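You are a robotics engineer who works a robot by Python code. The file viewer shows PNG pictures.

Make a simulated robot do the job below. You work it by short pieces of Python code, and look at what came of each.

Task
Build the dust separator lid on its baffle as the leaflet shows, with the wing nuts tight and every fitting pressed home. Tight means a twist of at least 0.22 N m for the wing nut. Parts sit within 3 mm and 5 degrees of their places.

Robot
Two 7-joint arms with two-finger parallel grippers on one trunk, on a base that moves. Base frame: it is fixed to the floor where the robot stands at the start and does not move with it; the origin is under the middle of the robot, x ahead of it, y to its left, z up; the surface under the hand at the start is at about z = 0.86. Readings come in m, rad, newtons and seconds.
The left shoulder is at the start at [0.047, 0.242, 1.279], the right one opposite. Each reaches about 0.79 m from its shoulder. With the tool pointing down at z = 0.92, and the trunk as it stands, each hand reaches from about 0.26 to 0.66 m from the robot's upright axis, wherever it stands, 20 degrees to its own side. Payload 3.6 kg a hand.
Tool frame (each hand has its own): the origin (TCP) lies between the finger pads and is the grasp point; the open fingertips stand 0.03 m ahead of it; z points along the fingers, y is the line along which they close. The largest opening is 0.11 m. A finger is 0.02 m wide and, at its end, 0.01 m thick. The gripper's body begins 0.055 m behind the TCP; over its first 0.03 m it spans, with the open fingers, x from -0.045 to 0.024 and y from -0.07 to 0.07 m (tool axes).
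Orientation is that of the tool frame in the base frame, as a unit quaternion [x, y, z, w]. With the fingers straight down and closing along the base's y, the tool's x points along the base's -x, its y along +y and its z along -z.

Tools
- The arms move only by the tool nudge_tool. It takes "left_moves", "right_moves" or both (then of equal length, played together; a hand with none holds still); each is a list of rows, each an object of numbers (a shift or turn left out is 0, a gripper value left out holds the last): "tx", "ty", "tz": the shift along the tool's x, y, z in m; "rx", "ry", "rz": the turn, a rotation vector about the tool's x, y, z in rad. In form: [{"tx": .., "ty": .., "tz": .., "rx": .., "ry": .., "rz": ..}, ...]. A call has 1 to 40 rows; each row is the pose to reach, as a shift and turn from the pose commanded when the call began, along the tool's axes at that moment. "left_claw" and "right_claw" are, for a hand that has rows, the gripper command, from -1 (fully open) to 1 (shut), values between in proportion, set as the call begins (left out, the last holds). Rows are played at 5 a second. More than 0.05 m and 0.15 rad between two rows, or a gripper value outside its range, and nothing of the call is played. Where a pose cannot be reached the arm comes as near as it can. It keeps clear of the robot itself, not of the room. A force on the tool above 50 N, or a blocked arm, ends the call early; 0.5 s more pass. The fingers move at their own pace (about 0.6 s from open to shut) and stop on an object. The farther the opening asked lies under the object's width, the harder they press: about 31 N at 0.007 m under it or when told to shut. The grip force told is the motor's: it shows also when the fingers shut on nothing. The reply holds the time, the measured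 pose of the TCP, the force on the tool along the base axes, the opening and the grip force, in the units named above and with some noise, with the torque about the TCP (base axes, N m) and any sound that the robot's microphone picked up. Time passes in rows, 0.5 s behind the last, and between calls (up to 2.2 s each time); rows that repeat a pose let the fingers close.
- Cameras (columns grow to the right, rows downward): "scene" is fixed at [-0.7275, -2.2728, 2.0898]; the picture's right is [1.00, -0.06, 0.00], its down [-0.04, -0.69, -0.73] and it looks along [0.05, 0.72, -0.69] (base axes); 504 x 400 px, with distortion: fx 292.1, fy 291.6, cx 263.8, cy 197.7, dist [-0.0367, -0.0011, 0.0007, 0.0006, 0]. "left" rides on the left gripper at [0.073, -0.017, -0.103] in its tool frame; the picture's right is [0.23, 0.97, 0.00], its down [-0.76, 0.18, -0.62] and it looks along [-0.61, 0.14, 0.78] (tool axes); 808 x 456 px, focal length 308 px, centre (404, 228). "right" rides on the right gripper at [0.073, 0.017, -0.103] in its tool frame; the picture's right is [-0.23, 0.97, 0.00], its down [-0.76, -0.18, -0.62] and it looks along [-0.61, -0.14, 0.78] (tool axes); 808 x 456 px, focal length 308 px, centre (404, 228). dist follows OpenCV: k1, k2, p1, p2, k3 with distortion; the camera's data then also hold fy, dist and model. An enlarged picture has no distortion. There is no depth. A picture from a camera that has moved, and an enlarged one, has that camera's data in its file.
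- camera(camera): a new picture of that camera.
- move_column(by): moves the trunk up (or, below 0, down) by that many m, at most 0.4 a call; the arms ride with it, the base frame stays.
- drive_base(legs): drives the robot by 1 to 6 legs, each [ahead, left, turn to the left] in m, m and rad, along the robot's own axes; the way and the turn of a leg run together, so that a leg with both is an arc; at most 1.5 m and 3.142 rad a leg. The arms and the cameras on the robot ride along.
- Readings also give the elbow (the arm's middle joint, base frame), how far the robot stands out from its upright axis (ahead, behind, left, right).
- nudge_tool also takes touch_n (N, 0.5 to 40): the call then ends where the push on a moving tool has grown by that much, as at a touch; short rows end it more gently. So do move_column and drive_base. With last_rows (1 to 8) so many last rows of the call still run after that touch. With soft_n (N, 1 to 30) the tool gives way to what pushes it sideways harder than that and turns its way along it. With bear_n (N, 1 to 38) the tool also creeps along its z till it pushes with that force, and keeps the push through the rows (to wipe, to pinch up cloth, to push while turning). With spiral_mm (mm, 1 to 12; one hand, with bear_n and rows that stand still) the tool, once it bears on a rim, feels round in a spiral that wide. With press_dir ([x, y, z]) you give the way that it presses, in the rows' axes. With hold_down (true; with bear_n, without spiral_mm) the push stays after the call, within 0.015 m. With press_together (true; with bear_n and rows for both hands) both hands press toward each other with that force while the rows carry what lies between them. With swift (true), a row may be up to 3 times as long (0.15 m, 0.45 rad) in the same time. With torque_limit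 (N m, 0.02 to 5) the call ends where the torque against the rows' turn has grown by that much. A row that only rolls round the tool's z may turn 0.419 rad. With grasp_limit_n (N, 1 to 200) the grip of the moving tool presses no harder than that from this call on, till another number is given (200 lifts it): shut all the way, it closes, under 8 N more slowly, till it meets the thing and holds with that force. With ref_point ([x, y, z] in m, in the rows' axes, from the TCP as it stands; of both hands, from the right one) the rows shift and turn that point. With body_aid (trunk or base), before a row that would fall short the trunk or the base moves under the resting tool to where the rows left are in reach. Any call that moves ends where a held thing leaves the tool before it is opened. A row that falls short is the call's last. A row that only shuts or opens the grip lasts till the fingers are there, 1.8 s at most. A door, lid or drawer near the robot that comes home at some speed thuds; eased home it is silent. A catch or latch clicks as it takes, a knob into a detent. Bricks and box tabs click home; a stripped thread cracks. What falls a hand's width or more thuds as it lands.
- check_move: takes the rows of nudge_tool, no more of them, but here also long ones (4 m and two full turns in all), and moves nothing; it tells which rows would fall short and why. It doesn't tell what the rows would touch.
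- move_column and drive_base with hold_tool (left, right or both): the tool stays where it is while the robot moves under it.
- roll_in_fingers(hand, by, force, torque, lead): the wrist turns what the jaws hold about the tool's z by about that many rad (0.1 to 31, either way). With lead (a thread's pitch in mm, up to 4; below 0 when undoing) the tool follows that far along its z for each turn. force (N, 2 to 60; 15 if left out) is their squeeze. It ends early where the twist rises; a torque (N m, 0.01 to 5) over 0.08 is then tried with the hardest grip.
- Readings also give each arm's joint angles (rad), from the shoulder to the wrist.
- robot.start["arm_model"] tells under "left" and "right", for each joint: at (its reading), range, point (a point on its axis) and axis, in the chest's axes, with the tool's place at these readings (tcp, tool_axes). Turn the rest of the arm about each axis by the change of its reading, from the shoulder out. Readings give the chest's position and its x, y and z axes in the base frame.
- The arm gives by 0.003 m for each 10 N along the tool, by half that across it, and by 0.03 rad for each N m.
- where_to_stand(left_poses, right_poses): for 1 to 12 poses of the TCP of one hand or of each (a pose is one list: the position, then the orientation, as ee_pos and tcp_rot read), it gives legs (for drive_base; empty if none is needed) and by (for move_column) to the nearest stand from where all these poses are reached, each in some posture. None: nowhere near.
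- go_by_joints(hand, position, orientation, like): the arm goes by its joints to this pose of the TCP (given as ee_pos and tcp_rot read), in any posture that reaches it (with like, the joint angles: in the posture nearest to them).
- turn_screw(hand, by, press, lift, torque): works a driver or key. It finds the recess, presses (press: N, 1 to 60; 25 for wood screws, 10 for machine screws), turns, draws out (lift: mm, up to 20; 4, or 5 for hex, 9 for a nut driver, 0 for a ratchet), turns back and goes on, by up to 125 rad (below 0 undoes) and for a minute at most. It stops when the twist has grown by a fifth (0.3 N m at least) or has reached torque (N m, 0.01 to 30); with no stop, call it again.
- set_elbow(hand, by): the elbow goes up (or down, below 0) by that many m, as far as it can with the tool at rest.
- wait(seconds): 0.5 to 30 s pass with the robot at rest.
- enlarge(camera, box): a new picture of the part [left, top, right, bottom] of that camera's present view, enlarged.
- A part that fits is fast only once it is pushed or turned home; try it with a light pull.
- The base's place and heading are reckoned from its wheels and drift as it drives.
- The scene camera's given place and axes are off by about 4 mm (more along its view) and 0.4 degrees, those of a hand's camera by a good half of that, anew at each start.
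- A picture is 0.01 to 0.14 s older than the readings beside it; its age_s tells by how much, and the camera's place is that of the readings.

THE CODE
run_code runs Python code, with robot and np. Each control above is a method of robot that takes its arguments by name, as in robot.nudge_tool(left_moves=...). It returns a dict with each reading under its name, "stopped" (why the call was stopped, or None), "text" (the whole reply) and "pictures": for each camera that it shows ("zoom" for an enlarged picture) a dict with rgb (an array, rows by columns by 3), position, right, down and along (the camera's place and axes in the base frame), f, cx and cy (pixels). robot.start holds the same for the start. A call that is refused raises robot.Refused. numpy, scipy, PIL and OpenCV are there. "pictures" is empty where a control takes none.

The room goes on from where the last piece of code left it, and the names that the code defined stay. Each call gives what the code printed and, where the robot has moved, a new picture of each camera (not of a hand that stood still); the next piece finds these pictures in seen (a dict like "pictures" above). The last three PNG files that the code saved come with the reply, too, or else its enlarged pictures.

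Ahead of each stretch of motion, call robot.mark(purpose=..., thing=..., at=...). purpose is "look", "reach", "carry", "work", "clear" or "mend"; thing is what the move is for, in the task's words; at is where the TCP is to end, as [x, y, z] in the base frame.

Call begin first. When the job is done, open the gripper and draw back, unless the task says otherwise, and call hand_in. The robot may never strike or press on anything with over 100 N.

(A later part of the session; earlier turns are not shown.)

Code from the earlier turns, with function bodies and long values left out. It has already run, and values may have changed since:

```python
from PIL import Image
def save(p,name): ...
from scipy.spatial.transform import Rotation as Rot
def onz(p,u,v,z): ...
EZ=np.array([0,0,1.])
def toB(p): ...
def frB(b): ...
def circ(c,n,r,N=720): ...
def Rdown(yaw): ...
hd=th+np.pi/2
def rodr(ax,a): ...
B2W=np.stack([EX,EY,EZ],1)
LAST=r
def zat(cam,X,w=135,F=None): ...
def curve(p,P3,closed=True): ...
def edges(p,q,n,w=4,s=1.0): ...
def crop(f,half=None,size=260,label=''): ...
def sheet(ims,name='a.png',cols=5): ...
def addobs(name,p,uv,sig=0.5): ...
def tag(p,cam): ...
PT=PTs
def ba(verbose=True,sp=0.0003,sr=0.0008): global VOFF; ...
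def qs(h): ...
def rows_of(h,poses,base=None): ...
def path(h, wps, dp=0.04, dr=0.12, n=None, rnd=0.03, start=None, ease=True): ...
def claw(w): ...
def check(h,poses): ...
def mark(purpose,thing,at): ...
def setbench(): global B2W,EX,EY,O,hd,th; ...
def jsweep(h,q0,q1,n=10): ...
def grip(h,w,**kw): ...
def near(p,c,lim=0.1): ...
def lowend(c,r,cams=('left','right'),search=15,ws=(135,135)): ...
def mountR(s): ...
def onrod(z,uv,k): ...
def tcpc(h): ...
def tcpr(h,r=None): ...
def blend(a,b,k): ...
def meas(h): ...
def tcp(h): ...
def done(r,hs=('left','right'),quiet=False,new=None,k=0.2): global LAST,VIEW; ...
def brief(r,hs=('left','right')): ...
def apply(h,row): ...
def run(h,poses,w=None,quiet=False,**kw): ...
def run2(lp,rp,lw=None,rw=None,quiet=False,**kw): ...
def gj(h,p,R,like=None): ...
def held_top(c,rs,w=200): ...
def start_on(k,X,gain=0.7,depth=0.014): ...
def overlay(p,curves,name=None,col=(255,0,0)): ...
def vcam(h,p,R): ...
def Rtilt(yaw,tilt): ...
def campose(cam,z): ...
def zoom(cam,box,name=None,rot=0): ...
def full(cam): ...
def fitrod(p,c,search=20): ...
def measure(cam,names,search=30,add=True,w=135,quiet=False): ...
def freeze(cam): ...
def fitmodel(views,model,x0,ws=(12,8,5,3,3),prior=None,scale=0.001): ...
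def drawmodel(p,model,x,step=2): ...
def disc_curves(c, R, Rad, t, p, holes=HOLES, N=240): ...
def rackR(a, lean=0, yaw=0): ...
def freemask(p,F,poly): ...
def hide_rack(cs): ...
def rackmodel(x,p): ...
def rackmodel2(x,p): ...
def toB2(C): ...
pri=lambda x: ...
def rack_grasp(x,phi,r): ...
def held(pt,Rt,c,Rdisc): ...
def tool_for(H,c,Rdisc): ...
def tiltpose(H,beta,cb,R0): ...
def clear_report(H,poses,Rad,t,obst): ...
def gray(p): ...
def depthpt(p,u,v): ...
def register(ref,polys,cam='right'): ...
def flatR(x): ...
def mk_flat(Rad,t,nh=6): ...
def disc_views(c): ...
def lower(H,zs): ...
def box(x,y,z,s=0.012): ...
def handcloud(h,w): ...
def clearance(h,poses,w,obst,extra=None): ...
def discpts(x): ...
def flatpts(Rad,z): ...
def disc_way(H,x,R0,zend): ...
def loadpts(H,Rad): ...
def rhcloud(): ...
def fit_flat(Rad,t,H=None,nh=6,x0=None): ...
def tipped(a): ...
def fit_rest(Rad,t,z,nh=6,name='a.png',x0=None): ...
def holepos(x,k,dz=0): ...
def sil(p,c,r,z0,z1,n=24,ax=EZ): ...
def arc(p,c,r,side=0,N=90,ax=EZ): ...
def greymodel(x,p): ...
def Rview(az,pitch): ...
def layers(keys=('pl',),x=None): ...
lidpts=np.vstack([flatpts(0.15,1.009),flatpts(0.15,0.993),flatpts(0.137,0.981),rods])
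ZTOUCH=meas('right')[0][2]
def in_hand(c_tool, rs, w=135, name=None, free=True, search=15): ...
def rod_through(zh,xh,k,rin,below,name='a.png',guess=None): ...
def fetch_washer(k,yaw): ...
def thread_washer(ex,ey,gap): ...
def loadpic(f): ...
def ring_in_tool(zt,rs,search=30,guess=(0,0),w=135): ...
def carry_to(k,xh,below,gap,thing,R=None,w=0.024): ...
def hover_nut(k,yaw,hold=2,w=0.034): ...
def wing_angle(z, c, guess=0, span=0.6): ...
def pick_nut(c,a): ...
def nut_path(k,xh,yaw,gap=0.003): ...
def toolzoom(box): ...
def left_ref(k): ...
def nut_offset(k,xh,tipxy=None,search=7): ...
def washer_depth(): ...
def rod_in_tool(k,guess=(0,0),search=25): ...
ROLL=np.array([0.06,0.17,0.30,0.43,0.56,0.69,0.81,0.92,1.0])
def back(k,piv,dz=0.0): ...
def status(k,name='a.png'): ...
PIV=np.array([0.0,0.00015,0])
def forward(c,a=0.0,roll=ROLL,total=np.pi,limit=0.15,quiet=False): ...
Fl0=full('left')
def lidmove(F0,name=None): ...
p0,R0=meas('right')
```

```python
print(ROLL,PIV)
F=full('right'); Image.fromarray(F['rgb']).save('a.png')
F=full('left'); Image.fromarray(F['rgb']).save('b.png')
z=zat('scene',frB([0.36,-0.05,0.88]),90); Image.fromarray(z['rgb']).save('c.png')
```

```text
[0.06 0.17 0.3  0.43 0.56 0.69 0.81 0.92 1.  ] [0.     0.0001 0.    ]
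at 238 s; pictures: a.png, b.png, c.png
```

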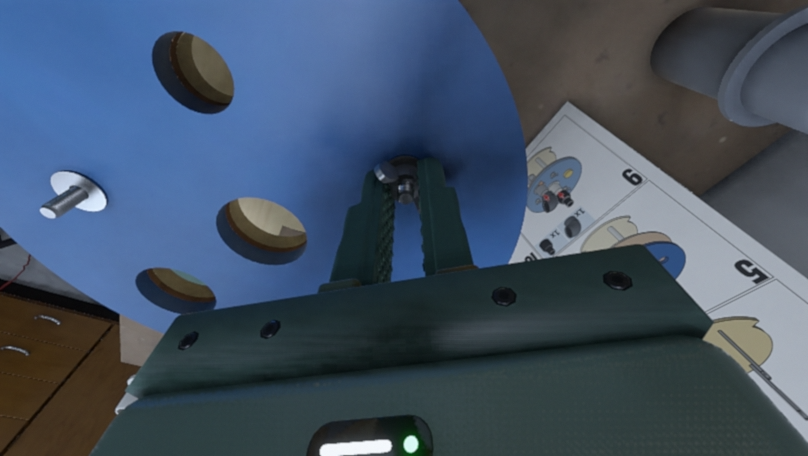

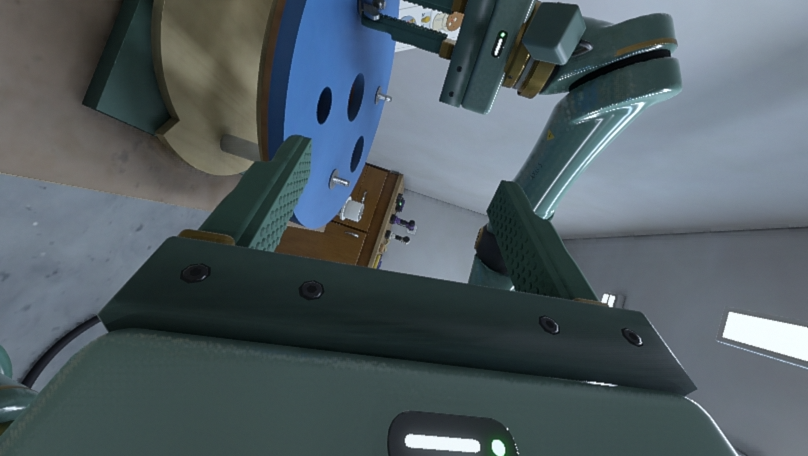

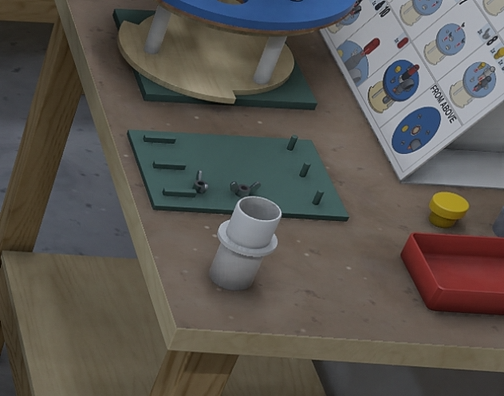

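```python
PT['n3']=frB([0.335,-0.039,0.8778]); PT['n2']=frB([0.331,-0.091,0.8778])
ps,Rk=hover_nut('n3',10,hold=2,w=0.052)
print(len(ps)); print(check('right',ps))
mark('reach','wing nut',ps[-1][0])
r=run('right',ps,w=0.052)
c,f=ring_in_tool(meas('right')[0][2]-0.878,[0.008,0.0043]); a=wing_angle(f['p'],c); print(a)
Image.fromarray(overlay(f['p'],[circ(c,EZ,0.008,40),np.array([c+t*np.array([np.cos(a),np.sin(a),0]) for t in np.linspace(-0.02,0.02,20)])])).save('a.png')
```

```text
lid: fingers 0.032@4 body 0.108@15
20
check: every row is in reach
{'stopped': None, 'text': 'every row is in reach', 'every row is in reach': '', 'pictures': {}}
right pos [ 0.3603 -0.6943  0.9329] B [ 0.3347 -0.0411  0.9329] -cmd [-1.6  0.5 -0.5] [ 0.  5. -1.] F [0.2, -1.4, 0.2] M [0.0, 0.01, -0.03] w 0.052 grip 0.0 q [ 1.26  1.44 -1.64  1.86  1.77 -1.37  0.94]
t 242.7 stopped None 
ring in tool [-2.57  0.34 54.88] [7.88 4.29] 0.88
0.20000000000000073
at 243 s; pictures: scene, right, a.png
```

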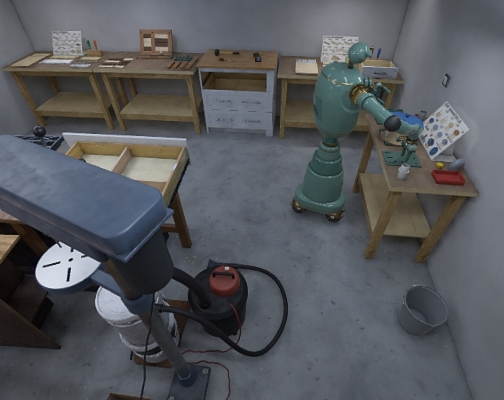

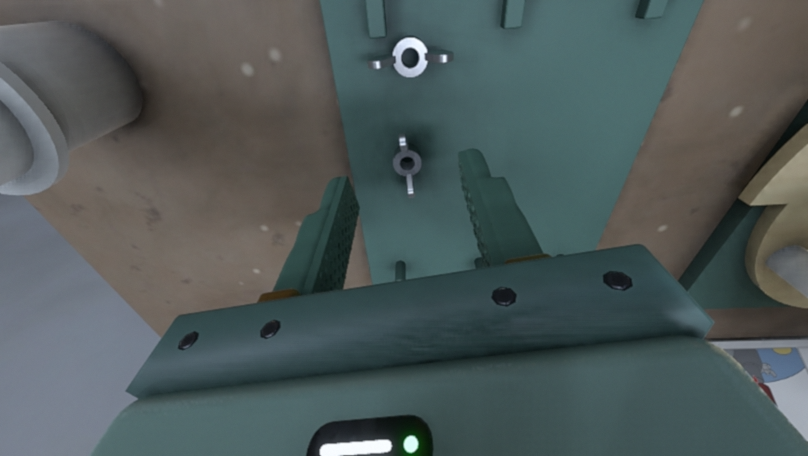

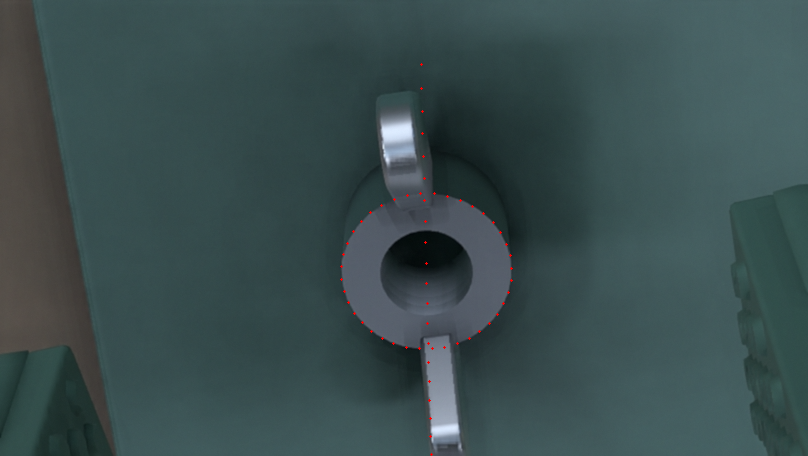

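```python
z=f['p']
A_=onz(z,415,205,c[2]); B_=onz(z,437,337,c[2]); print(A_*1000,B_*1000, np.arctan2((A_-B_)[1],(A_-B_)[0]))
# wing tips: symmetric about the hub, same height
for dz in (0.006,0.008,0.010):
    A_=onz(z,397,135,c[2]-dz); B_=onz(z,446,430,c[2]-dz); print(dz,((A_+B_)/2*1000).round(1), np.arctan2((A_-B_)[1],(A_-B_)[0]))
F=full('right'); ims,o=measure('right',['n2'],add=False); PT['n2']=o['n2']['X']; print(toB(PT['n2']))
Image.fromarray(o['n2']['p']['rgb']).save('a.png')
```

```text
[ 4.3947  0.8396 54.8778] [-9.3094 -0.1605 54.8778] 0.07284658845471914
0.006 [-1.2  0.3 48.9] 0.07546191060019698
0.008 [-0.2  0.5 46.9] 0.07546191060019695
0.01 [ 0.8  0.7 44.9] 0.07546191060019707
right n2 px [12.2  6.9] r [7.97 4.33] inl 0.94 d mm [0.67 0.81]
[ 0.3301 -0.0905  0.8778]
at 243 s; pictures: a.png
```

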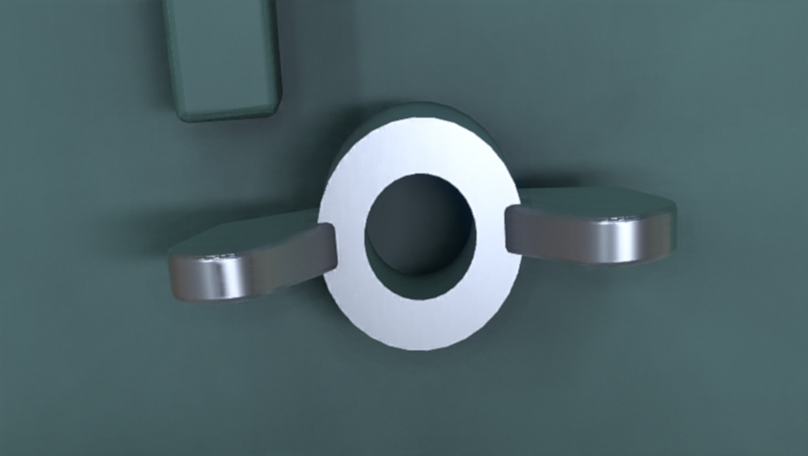

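```python
z2=o['n2']['p']; A_=onz(z2,328,246,0.8778); B_=onz(z2,513,229,0.8778); d=toB(A_)-toB(B_); AZ2=np.degrees(np.arctan2(d[1],d[0])); print('n2 wing az',AZ2)
def pick_nut(c,a,w=0.034):
    dz=meas('right')[0][2]-(ZTOUCH+0.002); mark('reach','wing nut',tcp('right')[0]-[0,0,dz])
    r=run('right',[dict(tx=float(c[0]*min(1,1.6*s)),ty=float(c[1]*min(1,1.6*s)),rz=float(a*min(1,1.6*s)),tz=float(dz*s)) for s in(0.25,0.6,0.88,1.0)],w=w)
    assert np.linalg.norm(r['right_wrist_force'])<2.5
    c,f=ring_in_tool(meas('right')[0][2]-0.878,[0.008,0.0043]); assert f['inl']>0.6 and np.abs(c[:2]).max()<0.003
    r=run('right',[dict(tx=float(c[0]),ty=float(c[1]))]*2,w=0.0,grasp_limit_n=200); assert 0.012<r['right_width']<0.018
    return in_hand(np.array([0,0,0.022]),[0.008,0.0043],name='a.png')[0]
xh=pick_nut(c,0.074); print(meas('right')[0][2]-0.878)
```

```text
n2 wing az 1.4732721270511355
right pos [ 0.3647 -0.6944  0.9003] B [ 0.334  -0.0368  0.9003] -cmd [ 0.2  0.1 -0.5] [0. 2. 3.] F [-0.7, 0.2, -0.6] M [-0.03, 0.02, -0.01] w 0.0341 grip 0.0 q [ 1.2   1.38 -1.66  1.79  1.71 -1.27  0.99]
t 243.8 stopped None 
ring in tool [ 0.73 -0.98 22.34] [8.01 4.37] 0.9
right pos [ 0.3639 -0.6953  0.9016] B [ 0.335  -0.0374  0.9016] -cmd [0.1 0.1 0.6] [-0.  1.  1.] F [1.1, 0.0, 0.3] M [0.02, 0.01, 0.01] w 0.0148 grip 30.6 q [ 1.2   1.39 -1.66  1.79  1.71 -1.27  0.98]
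t 244.3 stopped None 
in hand mm [ 1.    0.47 21.22] tilt deg [0.8 0.7] {0: (56, 0.62), 1: (88, 0.99)}
0.023575716225245014
at 244 s; pictures: scene, right, a.png
```

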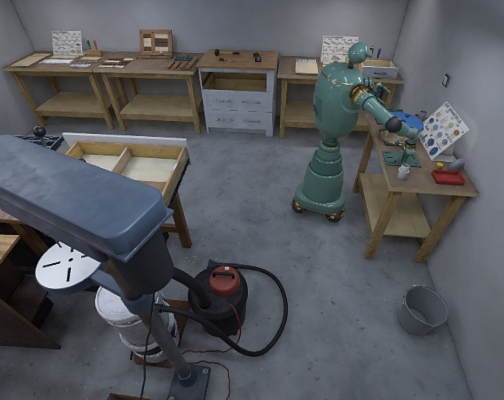

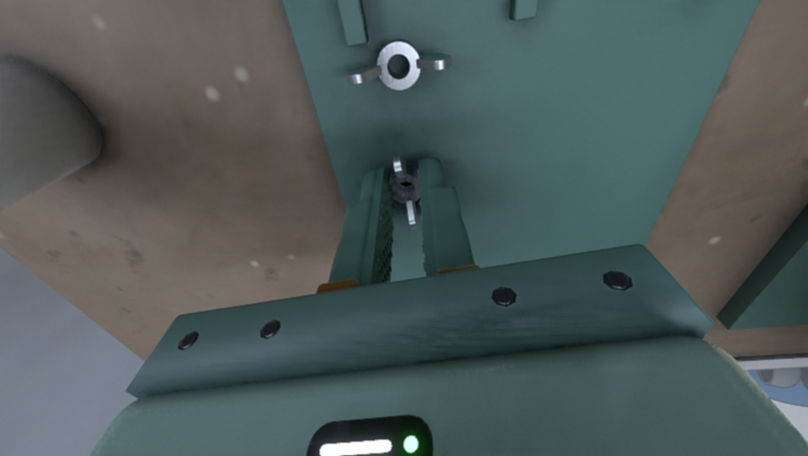

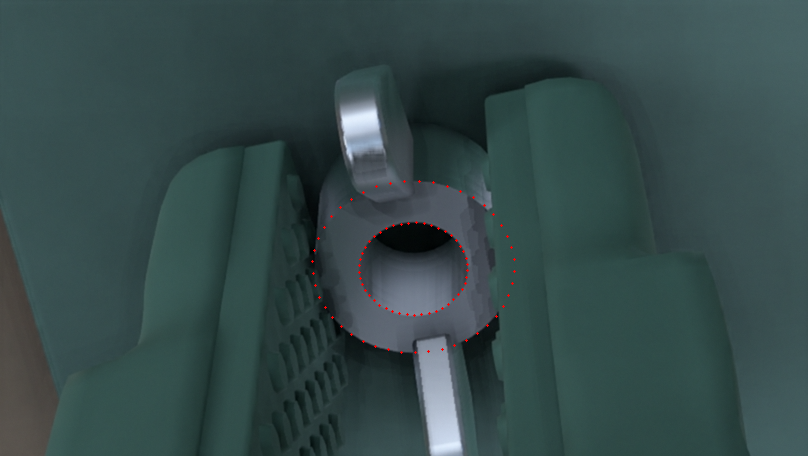

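```python
xh=np.array([-0.00035,0.00016,0.0235,0,0])
ims,o=measure('left',['A','C'],add=False)
ps=nut_path('C',xh,202); print(len(ps)); print(check('right',ps))
mark('carry','wing nut',ps[-1][0])
r=run('right',ps,w=0.0); assert 0.012<r['right_width']<0.018
cn,er,el=nut_offset('C',xh)
```

```text
left A px [32.7  6. ] r [3.] inl 0.24 d mm [ -0.01 -27.22]
left C px [-8.5 21.6] r [3.] inl 0.14 d mm [-5.62  2.01]
lid: fingers 0.037@24 body 0.111@1
left: fingers 0.284@24 body 0.237@24
29
check: right hand would fall short: row 20, 21, 22, 23, 24, 25, 26, 27, 28, 29 (row 20: joint 3, 7 at its end (1 is at the shoulder); short by 0.013 m and 0.157 rad; another posture of the arm reaches the last pose; with body_aid the robot looks for a place from which the rows are in reach)
{'stopped': None, 'text': 'right hand would fall short: row 20, 21, 22, 23, 24, 25, 26, 27, 28, 29 (row 20: joint 3, 7 at its end (1 is at the shoulder); short by 0.013 m and 0.157 rad; another posture of the arm reaches the last pose; with body_aid the robot looks for a place from which the rows are in reach)', 'right hand would fall short': 'row 20, 21, 22, 23, 24, 25, 26, 27, 28, 29 (row 20: joint 3, 7 at its end (1 is at the shoulder); short by 0.013 m and 0.157 rad; another posture of the arm reaches the last pose; with body_aid the robot looks for a place from which the rows are in reach)', 'pictures': {}}
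right pos [ 0.441  -0.5546  1.0905] B [0.1831 0.014  1.0905] -cmd [-49.4 -97.8  24. ] [   5.   -1. 1038.] F [-0.5, -0.3, -1.0] M [-0.02, -0.03, 0.01] w 0.0148 grip 30.8 q [ 2.39  0.85 -2.56  1.84  2.32 -1.3   3.01]
t 248.9 stopped None ['right hand out of reach, approached as far as the arm can: row 20 (row 20: joint 3, 7 at its end (1 is at the shoulder); short by 0.013 m and 0.157 rad)']
nut [-0.18  0.13 23.5 ] [8.04 4.37] washer [   7.69 -525.55   67.03] [-370.27] 0.02 => rod - nut (tool xy) [   7.87 -525.68]
left: rod tip - nut base (tool) [   6.22 -525.68   12.42] inl 0.84 0.0
at 249 s; pictures: scene, right, a.png
```

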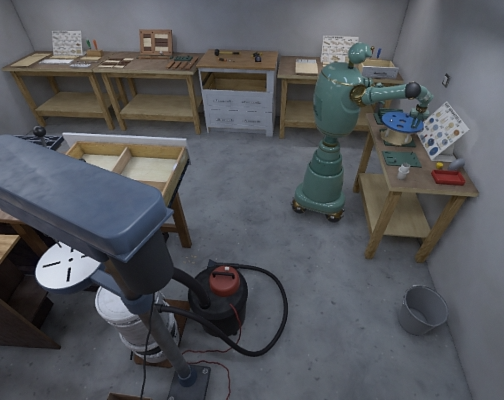

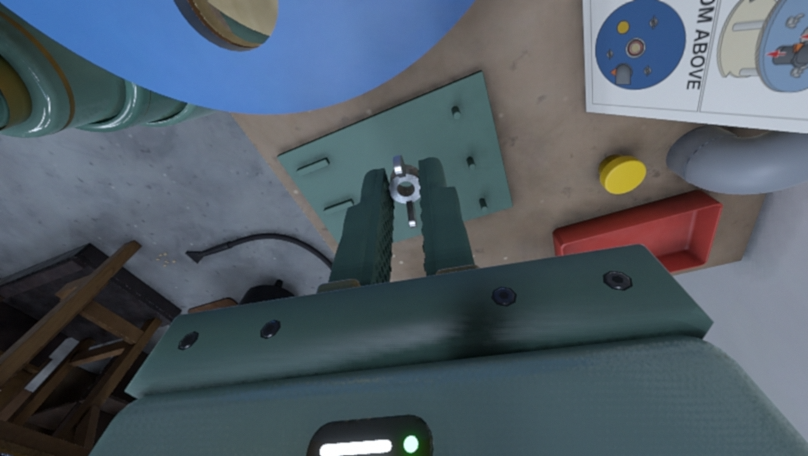

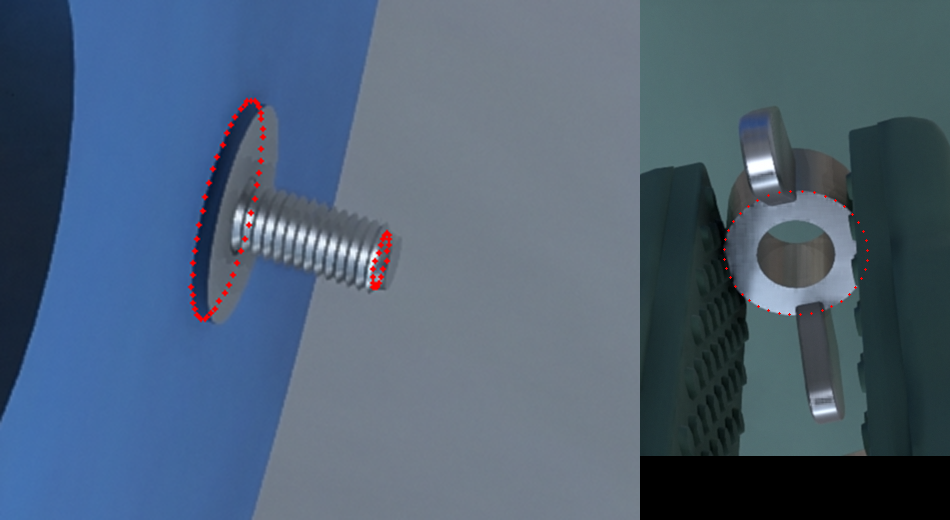

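```python
done(LAST)
def yawof(R): 
    x=B2W.T@R[:,0] if B2W.shape==(3,3) else None
    return (np.degrees(np.arctan2(x[1],x[0]))-270+180)%360-180
p,R0=tcp('right'); print(yawof(R0), toB(p))
R=Rdown(hd+np.radians(22)); tgt=PT['C']+[0,0,0.013]-R@xh[:3]; d=(p-tgt)*[1,1,0]; d/=np.linalg.norm(d)
ps=path('right',[(np.r_[(tgt+0.015*d)[:2],1.09],R),(tgt,R)],dp=0.035,dr=0.145,rnd=0.012); ps+=[ps[-1]]
print(len(ps)); check('right',ps); clearance('right',ps[:-3],0.016,dict(lid=lidpts))
```

```text
left pos [ 0.3704 -0.1529  1.1093] B [-0.2001 -0.1255  1.1093] -cmd [0. 0. 0.] [0. 0. 0.] F [-0.1, 0.1, 0.7] M [-0.03, -0.02, 0.0] w 0.0899 grip 0.1 q [ 1.05  1.07 -1.33  2.24  1.09 -0.2  -1.38]
right pos [ 0.441  -0.5546  1.0905] B [0.1831 0.014  1.0905] -cmd [0. 0. 0.] [0. 0. 0.] F [-0.5, -0.3, -1.0] M [-0.02, -0.03, 0.01] w 0.0148 grip 30.8 q [ 2.39  0.85 -2.56  1.84  2.32 -1.3   3.01]
t 248.9 stopped None ['right hand out of reach, approached as far as the arm can: row 20 (row 20: joint 3, 7 at its end (1 is at the shoulder); short by 0.013 m and 0.157 rad)']
-98.53266773005242 [0.1831 0.014  1.0905]
18
check: every row is in reach
lid: fingers 0.030@14 body 0.115@14
at 249 s; pictures: scene
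```

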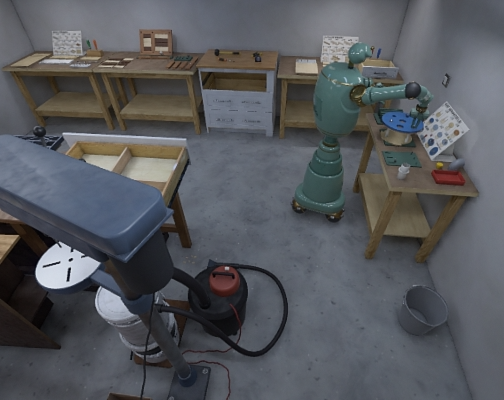

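```python
def ok(h,ps):
    r=robot.check_move(**{h+'_moves':rows_of(h,ps)}); assert r['text'].startswith('every row'),r['text']
V1={}
V1['full']=full('right')
V1['plug']=zoom('right',[555,135,690,211]); V1['elbow']=zoom('right',[648,110,808,200]); V1['leaf']=zoom('right',[575,0,808,131])
for k,n in zip(['plug','elbow','leaf'],'abc'): Image.fromarray(V1[k]['rgb']).save(n+'.png')
```

```text
at 249 s; pictures: a.png, b.png, c.png
```

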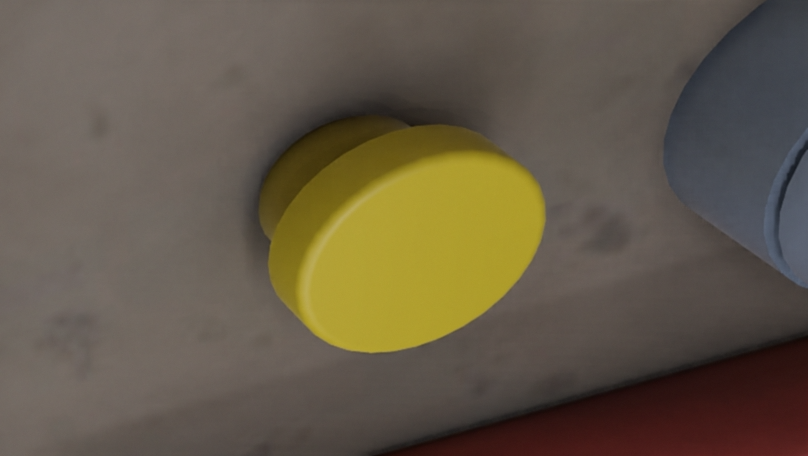

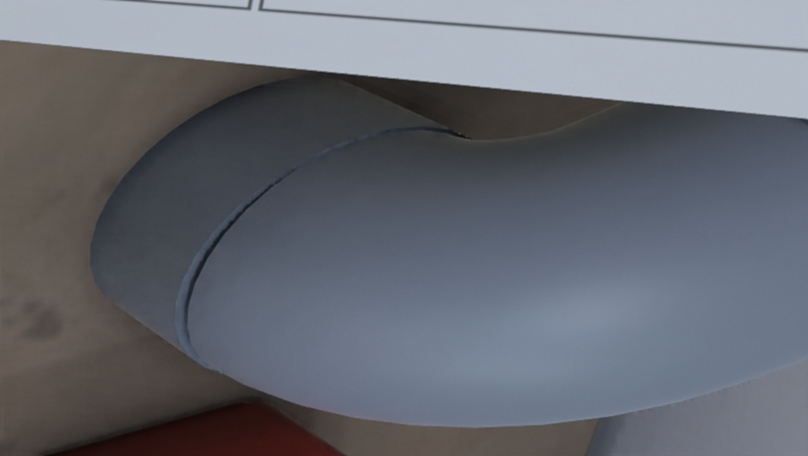

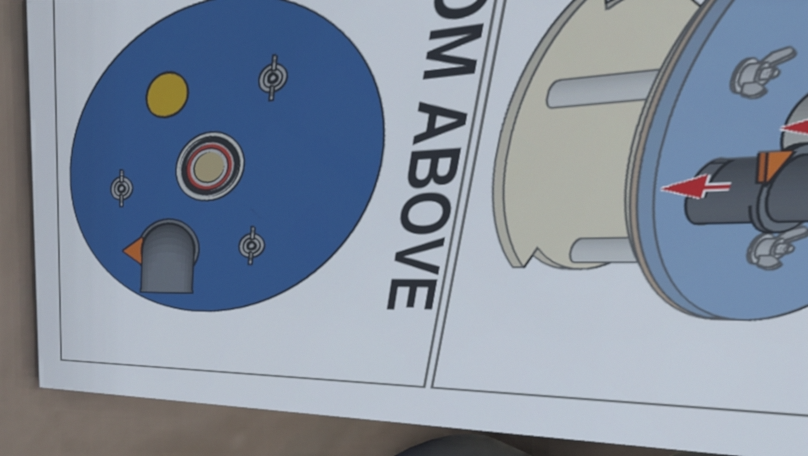

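```python
ok('right',ps); mark('mend','wing nut',ps[-1][0])
r=run('right',ps,w=0.0); assert 0.012<r['right_width']<0.018
cn,er,el=nut_offset('C',xh)
```

```text
right pos [ 0.4899 -0.4583  1.0659] B [0.0797 0.0454 1.0659] -cmd [ 0.1 -0.8 -0.5] [ 5. -0. -1.] F [0.5, 0.1, -0.2] M [0.02, 0.03, -0.03] w 0.0148 grip 30.8 q [ 1.85  0.72 -1.91  1.6   2.2  -1.61  1.22]
t 252.7 stopped None 
nut [-0.15  0.12 23.5 ] [8.03 4.39] washer [-0.9   0.37 54.65] [12.01] 0.97 => rod - nut (tool xy) [-0.75  0.25]
left: rod tip - nut base (tool) [-1.12  0.25  2.9 ] inl 1.0 0.94
at 253 s; pictures: scene, right, a.png
```

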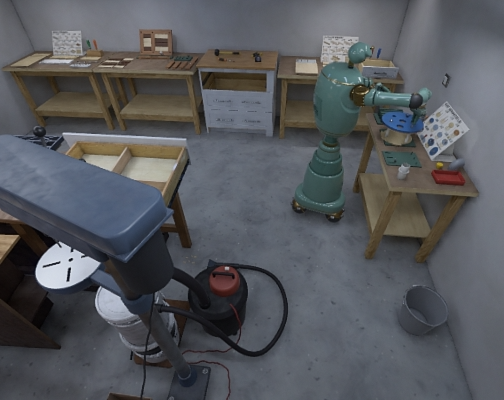

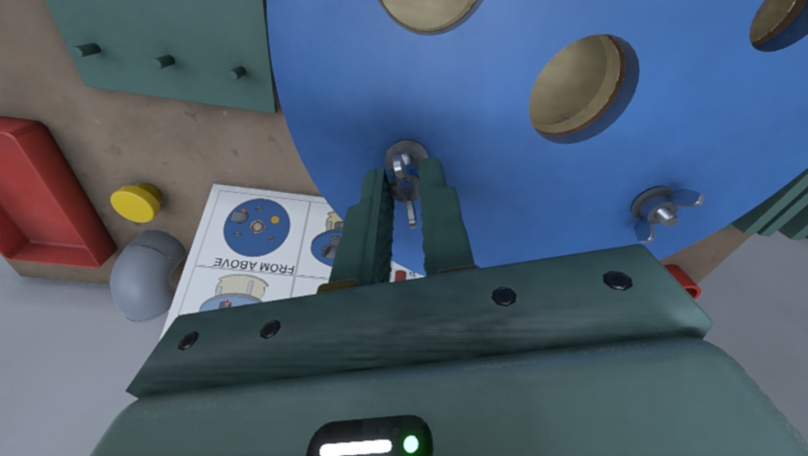

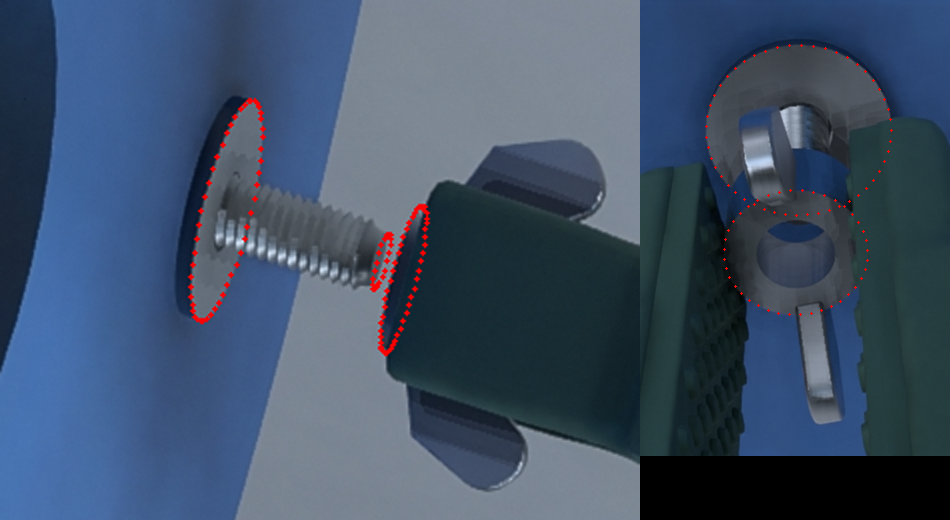

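```python
V2={}
V2['full']=full('right'); V2['plug']=zoom('right',[70,165,205,241]); V2['elbow']=zoom('right',[50,220,250,333])
e=np.array([-0.00075,0.0002])
mark('carry','wing nut',tcp('right')[0]-[0,0,0.0153])
rows=[dict(tx=float(e[0]),ty=float(e[1]),tz=t) for t in (0.0005,0.002,0.004,0.007,0.011,0.014,0.016,0.0175)]
r=run('right',rows,w=0.0,touch_n=3)
c,zn,a,inl=status('C')
Image.fromarray(V2['plug']['rgb']).save('b.png'); Image.fromarray(V2['elbow']['rgb']).save('c.png')
```

```text
right pos [ 0.4908 -0.4571  1.0493] B [0.0784 0.046  1.0493] -cmd [0. 0. 0.] [0. 0. 0.] F [1.4, 0.0, 0.0] M [0.0, -0.02, -0.01] w 0.0148 grip 31.2 q [ 1.81  0.71 -1.91  1.6   2.16 -1.58  1.21]
t 255.0 stopped stopped in row 8 (right hand): the force on the tool changed by as much as was asked; the commanded pose now lies on the row's line, as far along as the tool got ["stopped in row 8 (right hand): the force on the tool changed by as much as was asked; the commanded pose now lies on the row's line, as far along as the tool got"]
rod in tool [ 0.12  0.25 19.34] inl 0.79/0.55 tip above nut 3.64 wing 0.60 F [1.4, 0.0, 0.0] q [ 1.81  0.71 -1.91  1.6   2.16 -1.58  1.21]
at 255 s; pictures: scene, right, a.png, b.png, c.png
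```

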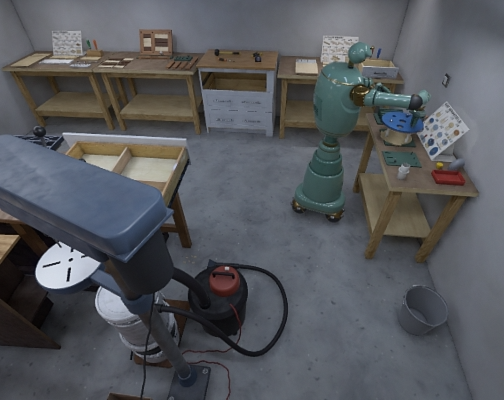

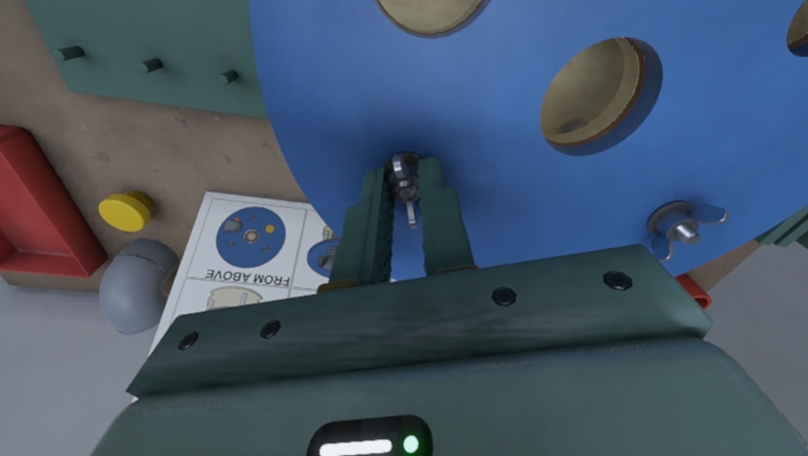

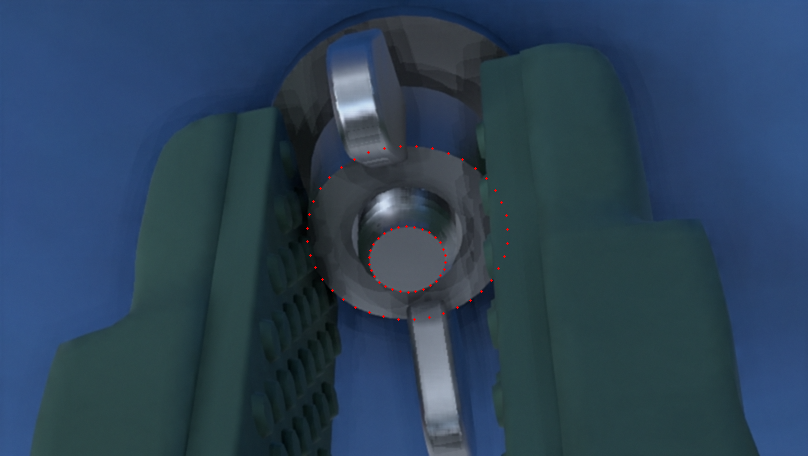

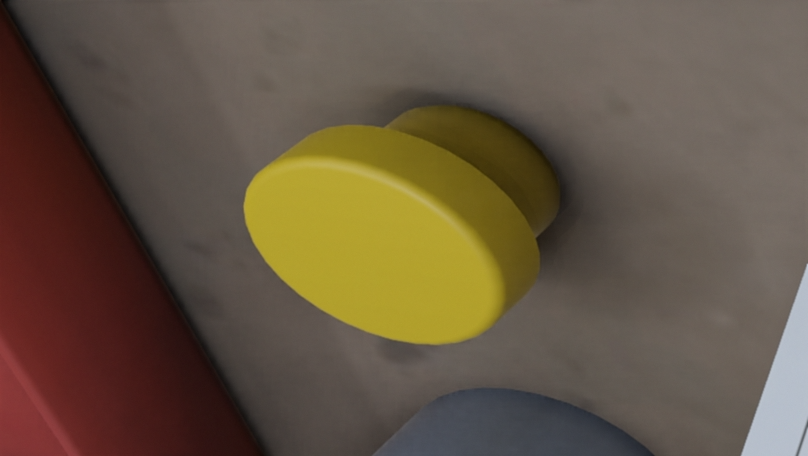

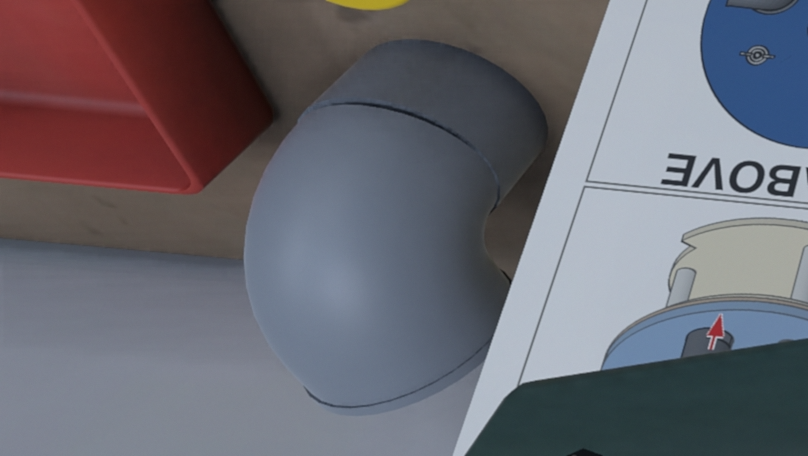

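```python
Fl0=full('left'); PT['C']=np.r_[(meas('right')[0]+meas('right')[1]@c)[:2],1.030]
mark('work','wing nut',tcp('right')[0]-[0,0,0.005])
p,R=tcp('right'); ax=p+R@PIV
ps=[(ax-R@rodr(EZ,t)@PIV-[0,0,0.00125*t/(2*np.pi)],R@rodr(EZ,t)) for t in (0.12,0.35,0.58,0.7)]
r=run('right',ps,w=0.0,torque_limit=0.15); assert not r['stopped']
for i in range(3):
    r=back('C',PIV); assert not r['stopped'] and r['right_width']>0.045
    c,zn,a,inl=status('C'); assert inl>0.5 and np.abs(c[:2]).max()<0.002
    r=forward(c); assert not r['stopped'] and 0.012<r['right_width']<0.018
c,zn,a,inl=status('C'); lidmove(Fl0)
```

```text
right pos [ 0.4905 -0.4574  1.049 ] B [0.0787 0.0458 1.049 ] -cmd [-0.1 -0.2 -0.1] [-1. -0.  2.] F [1.3, -1.2, -0.1] M [-0.01, -0.06, 0.01] w 0.0148 grip 30.8 q [ 1.88  0.69 -2.02  1.6   2.19 -1.5   1.86]
t 256.1 stopped None 
rod in tool [ 1.09  0.27 19.08] inl 0.46/0.78 tip above nut 3.87 wing -0.52 F [0.1, 0.0, 1.2] q [ 1.55  0.74 -1.53  1.59  2.1  -1.88 -1.1 ]
Traceback (most recent call last):
  File "code126", line 8, in <module>
    c,zn,a,inl=status('C'); assert inl>0.5 and np.abs(c[:2]).max()<0.002
                                   ^^^^^^^^^^^^^^^^^^^^^^^^^^^^^^^^^^^^^
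AssertionError
at 259 s; pictures: scene, right, a.png
```

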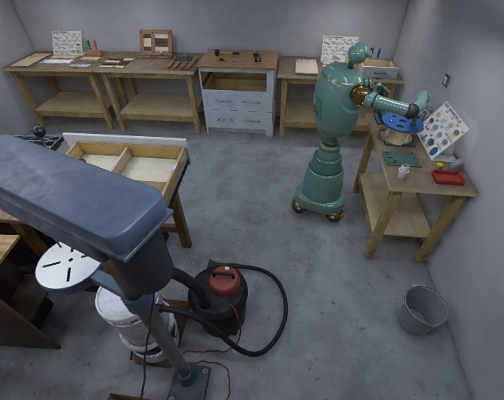

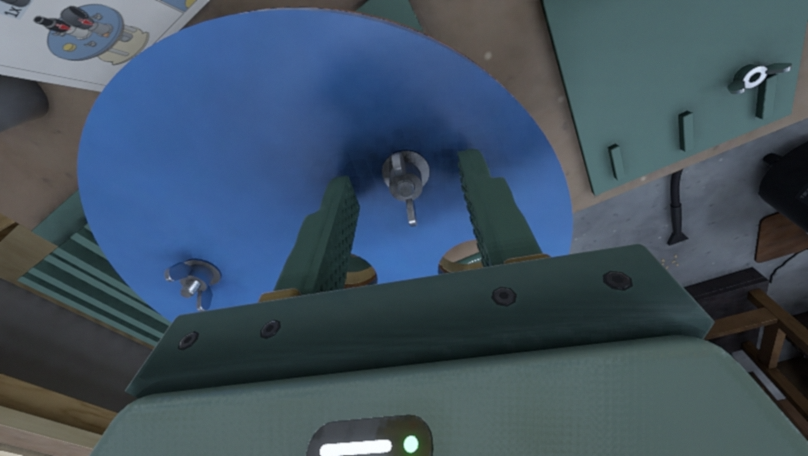

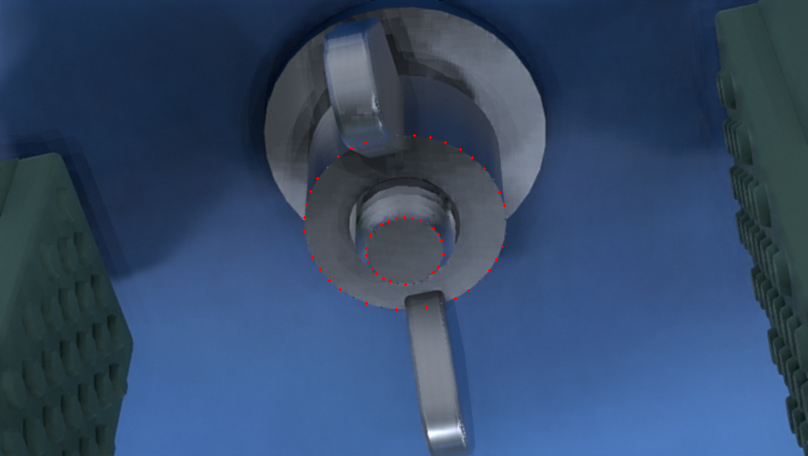

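```python
r=forward(c); assert not r['stopped'] and 0.012<r['right_width']<0.018
for i in range(3):
    r=back('C',PIV); assert not r['stopped'] and r['right_width']>0.045
    c,zn,a,inl=status('C'); assert inl>0.35 and np.abs(c[:2]).max()<0.002
    r=forward(c); assert not r['stopped'] and 0.012<r['right_width']<0.018
c,zn,a,inl=status('C'); lidmove(Fl0)
```

```text
right pos [ 0.4905 -0.4579  1.0493] B [0.0793 0.0458 1.0493] -cmd [-0.8 -0.2  0.8] [ 1.  1. -8.] F [-1.3, 1.9, 1.7] M [-0.01, 0.03, 0.03] w 0.0147 grip 31.1 q [ 1.89  0.69 -2.03  1.59  2.2  -1.5   1.86]
t 261.9 stopped None 
rod in tool [-0.06  0.2  18.3 ] inl 0.50/0.72 tip above nut 4.47 wing -0.51 F [0.6, 0.9, -0.1] q [ 1.53  0.73 -1.5   1.58  2.09 -1.9  -1.1 ]
right pos [ 0.4905 -0.4565  1.0479] B [0.0779 0.0456 1.0479] -cmd [-0.6  1.2  0.1] [-0. -1. -8.] F [-1.5, -0.8, 1.6] M [0.03, 0.0, 0.02] w 0.0148 grip 31.3 q [ 1.9   0.68 -2.04  1.6   2.2  -1.5   1.87]
t 267.8 stopped None 
rod in tool [-0.18  0.43 18.2 ] inl 0.46/0.74 tip above nut 5.16 wing -0.51 F [-0.5, 1.1, -0.2] q [ 1.53  0.74 -1.5   1.59  2.1  -1.9  -1.1 ]
right pos [ 0.4898 -0.4574  1.0469] B [0.0788 0.0451 1.0469] -cmd [-1.1  0.6 -0.4] [-0. -2. -4.] F [-0.8, 2.5, 1.3] M [-0.05, 0.0, 0.02] w 0.0151 grip 30.9 q [ 1.9   0.69 -2.04  1.6   2.2  -1.5   1.86]
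t 273.9 stopped None 
rod in tool [ 0.11  0.46 17.15] inl 0.54/0.70 tip above nut 5.79 wing -0.52 F [-0.6, -0.7, 0.5] q [ 1.53  0.73 -1.49  1.58  2.1  -1.9  -1.1 ]
right pos [ 0.4904 -0.4579  1.0476] B [0.0792 0.0457 1.0476] -cmd [-0.5  0.3  1. ] [ 2. -0.  1.] F [1.8, 2.5, 0.6] M [0.06, -0.04, 0.02] w 0.0148 grip 31.0 q [ 1.87  0.69 -2.    1.59  2.19 -1.51  1.86]
t 279.8 stopped None 
rod in tool [ 0.69  0.29 17.14] inl 0.83/0.55 tip above nut 6.16 wing -0.10 F [1.8, 2.5, 0.6] q [ 1.87  0.69 -2.    1.59  2.19 -1.51  1.86]
rod A, C flow px [array([0.12, 0.02], dtype=float32), array([-0.47, -2.03], dtype=float32)]
at 280 s; pictures: scene, right, a.png
```

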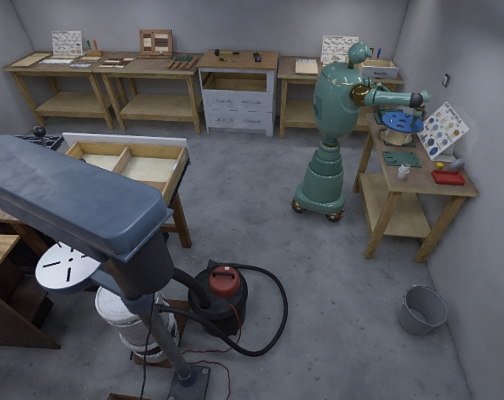

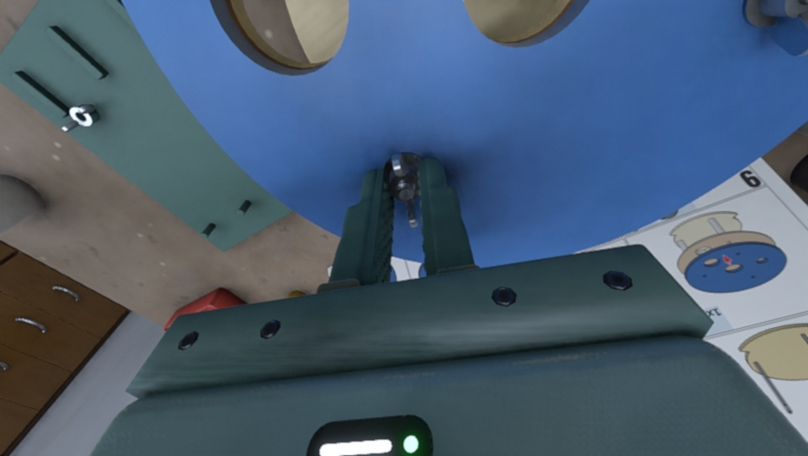

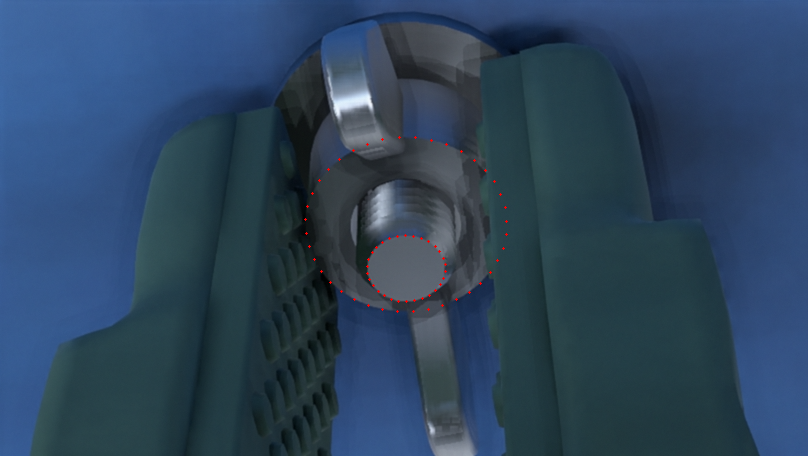

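```python
for i in range(4):
    r=back('C',PIV); assert not r['stopped'] and r['right_width']>0.045
    c,zn,a,inl=status('C'); assert inl>0.35 and np.abs(c[:2]).max()<0.002
    r=forward(c); assert 0.012<r['right_width']<0.02
    if r['stopped']: break
c,zn,a,inl=status('C'); lidmove(Fl0)
```

```text
rod in tool [ 0.38  0.47 16.45] inl 0.54/0.72 tip above nut 6.33 wing -0.53 F [-0.5, 0.2, -0.4] q [ 1.51  0.73 -1.49  1.59  2.08 -1.9  -1.1 ]
right pos [ 0.4903 -0.4572  1.0457] B [0.0786 0.0456 1.0457] -cmd [-0.5  1.  -0.2] [ 2. -0. -4.] F [-1.9, 0.0, 0.3] M [0.06, -0.02, -0.02] w 0.0149 grip 31.0 q [ 1.85  0.7  -1.98  1.59  2.18 -1.53  1.88]
t 285.5 stopped None 
rod in tool [ 1.39  0.63 15.68] inl 0.49/0.73 tip above nut 7.01 wing -0.54 F [0.0, -0.5, 0.0] q [ 1.52  0.74 -1.49  1.58  2.09 -1.89 -1.11]
right pos [ 0.4906 -0.458   1.0456] B [0.0793 0.046  1.0456] -cmd [-0.9  1.   0.4] [ 2.  4. -2.] F [-3.1, 2.1, 1.2] M [0.01, 0.06, 0.03] w 0.015 grip 31.1 q [ 1.84  0.7  -1.98  1.58  2.18 -1.53  1.87]
t 291.0 stopped None 
rod in tool [-0.3  -0.79 15.91] inl 0.50/0.72 tip above nut 7.55 wing -0.54 F [0.5, 0.2, 0.3] q [ 1.5   0.74 -1.47  1.59  2.08 -1.9  -1.1 ]
right pos [ 0.4899 -0.4577  1.0445] B [0.0792 0.0452 1.0445] -cmd [-1.8  0.7 -0.3] [ 0.  2. -5.] F [-3.7, 2.8, 0.4] M [0.0, 0.1, 0.05] w 0.0146 grip 31.0 q [ 1.82  0.7  -1.95  1.58  2.17 -1.54  1.88]
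t 297.3 stopped None 
rod in tool [-0.17  0.34 14.95] inl 0.47/0.67 tip above nut 8.27 wing -0.55 F [0.1, -0.1, -0.7] q [ 1.49  0.73 -1.46  1.58  2.08 -1.91 -1.1 ]
right pos [ 0.4911 -0.4588  1.0442] B [0.08   0.0467 1.0442] -cmd [0. 0. 0.] [0. 0. 0.] F [-1.7, -0.1, 0.3] M [0.01, 0.04, -0.06] w 0.0138 grip 30.3 q [ 1.73  0.72 -1.82  1.58  2.13 -1.64  1.12]
t 303.9 stopped stopped in row 9 (right hand): the torque grew by the amount asked; the commanded pose is now the measured one ['stopped in row 9 (right hand): the torque grew by the amount asked; the commanded pose is now the measured one']
rod in tool [ 0.78  0.36 14.24] inl 0.76/0.19 tip above nut 1.22 wing 0.35 F [-1.7, -0.1, 0.3] q [ 1.73  0.72 -1.82  1.58  2.13 -1.64  1.12]
rod A, C flow px [array([ 0.52, -0.76], dtype=float32), array([-5.72, -1.56], dtype=float32)]
at 304 s; pictures: scene, right, a.png
```

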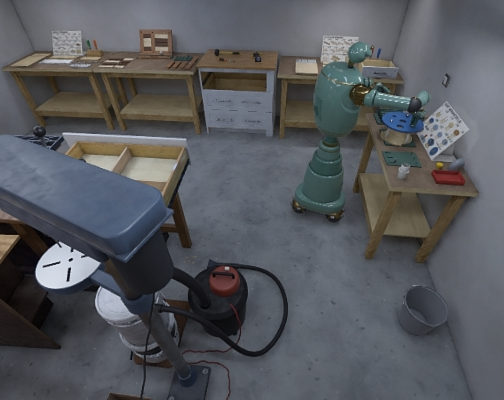

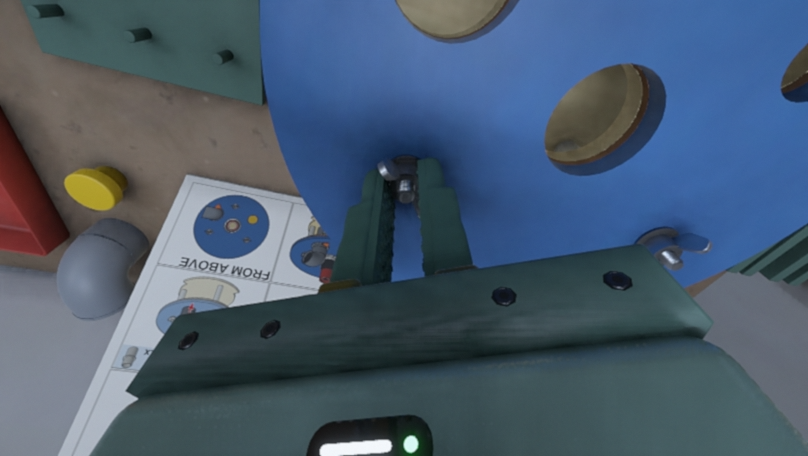

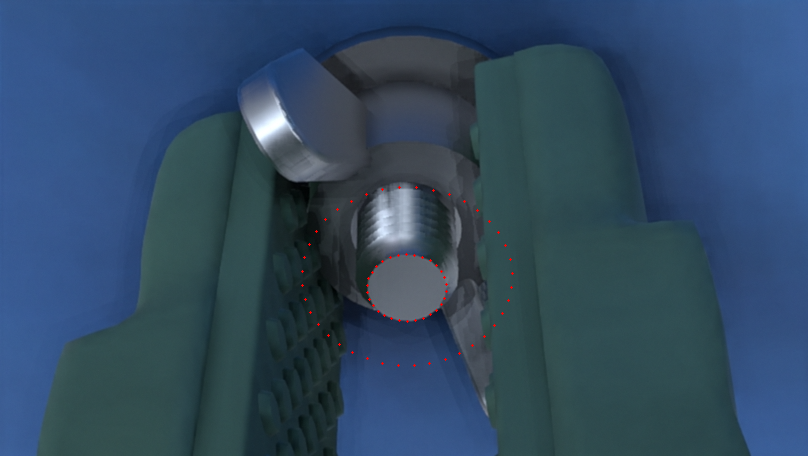

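```python
def tighten(c,total=1.68,step=0.08,limit=0.30):
    p,R=tcp('right'); piv=np.r_[c[:2]*0.5,0]; ax=p+R@piv
    ps=[(ax-R@rodr(EZ,t)@piv,R@rodr(EZ,t)) for t in np.arange(step,total+1e-6,step)]
    ok('right',ps); r=run('right',ps,w=0.0,torque_limit=limit)
    print('turned',Rot.from_matrix(R.T@meas('right')[1]).as_rotvec().round(2), r['text'][-400:]); return r
mark('work','wing nut',tcp('right')[0])
Fl1=full('left')
r=tighten(c); c,zn,a,inl=status('C'); lidmove(Fl1)
```

```text
right pos [ 0.491  -0.4587  1.0441] B [0.0799 0.0465 1.0441] -cmd [ 0.4  0.5 -0.1] [-2. -4. 13.] F [0.8, 3.4, 2.2] M [0.0, -0.06, 0.25] w 0.014 grip 31.2 q [ 1.91  0.67 -2.1   1.59  2.19 -1.43  2.69]
t 309.2 stopped None 
turned [-0.   -0.01  1.67] 587, 2.194, -1.429, 2.688]
right_elbow: [0.3029, -0.6602, 1.3275]
right joints allow a turn about the tool's z of: [0.524, -6.283]
trunk travel left (down, up): [-0.39, 0.373]
robot x, y, heading: [-0.0361, -0.2772, 0.093]
stands out: [0.568, 0.295, 0.567, 0.492]
chest position: [-0.0085, -0.2714, 1.2788]
chest axes: [[0.9925, 0.0936, -0.0786], [-0.0939, 0.9956, -0.0004], [0.0782, 0.0078, 0.9969]]
rod in tool [ 0.59  0.28 14.19] inl 0.88/0.27 tip above nut 6.79 wing -0.07 F [0.8, 3.4, 2.2] q [ 1.91  0.67 -2.1   1.59  2.19 -1.43  2.69]
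rod A, C flow px [array([-0.08,  0.27], dtype=float32), array([1.51, 5.73], dtype=float32)]
at 309 s; pictures: scene, right, a.png
```

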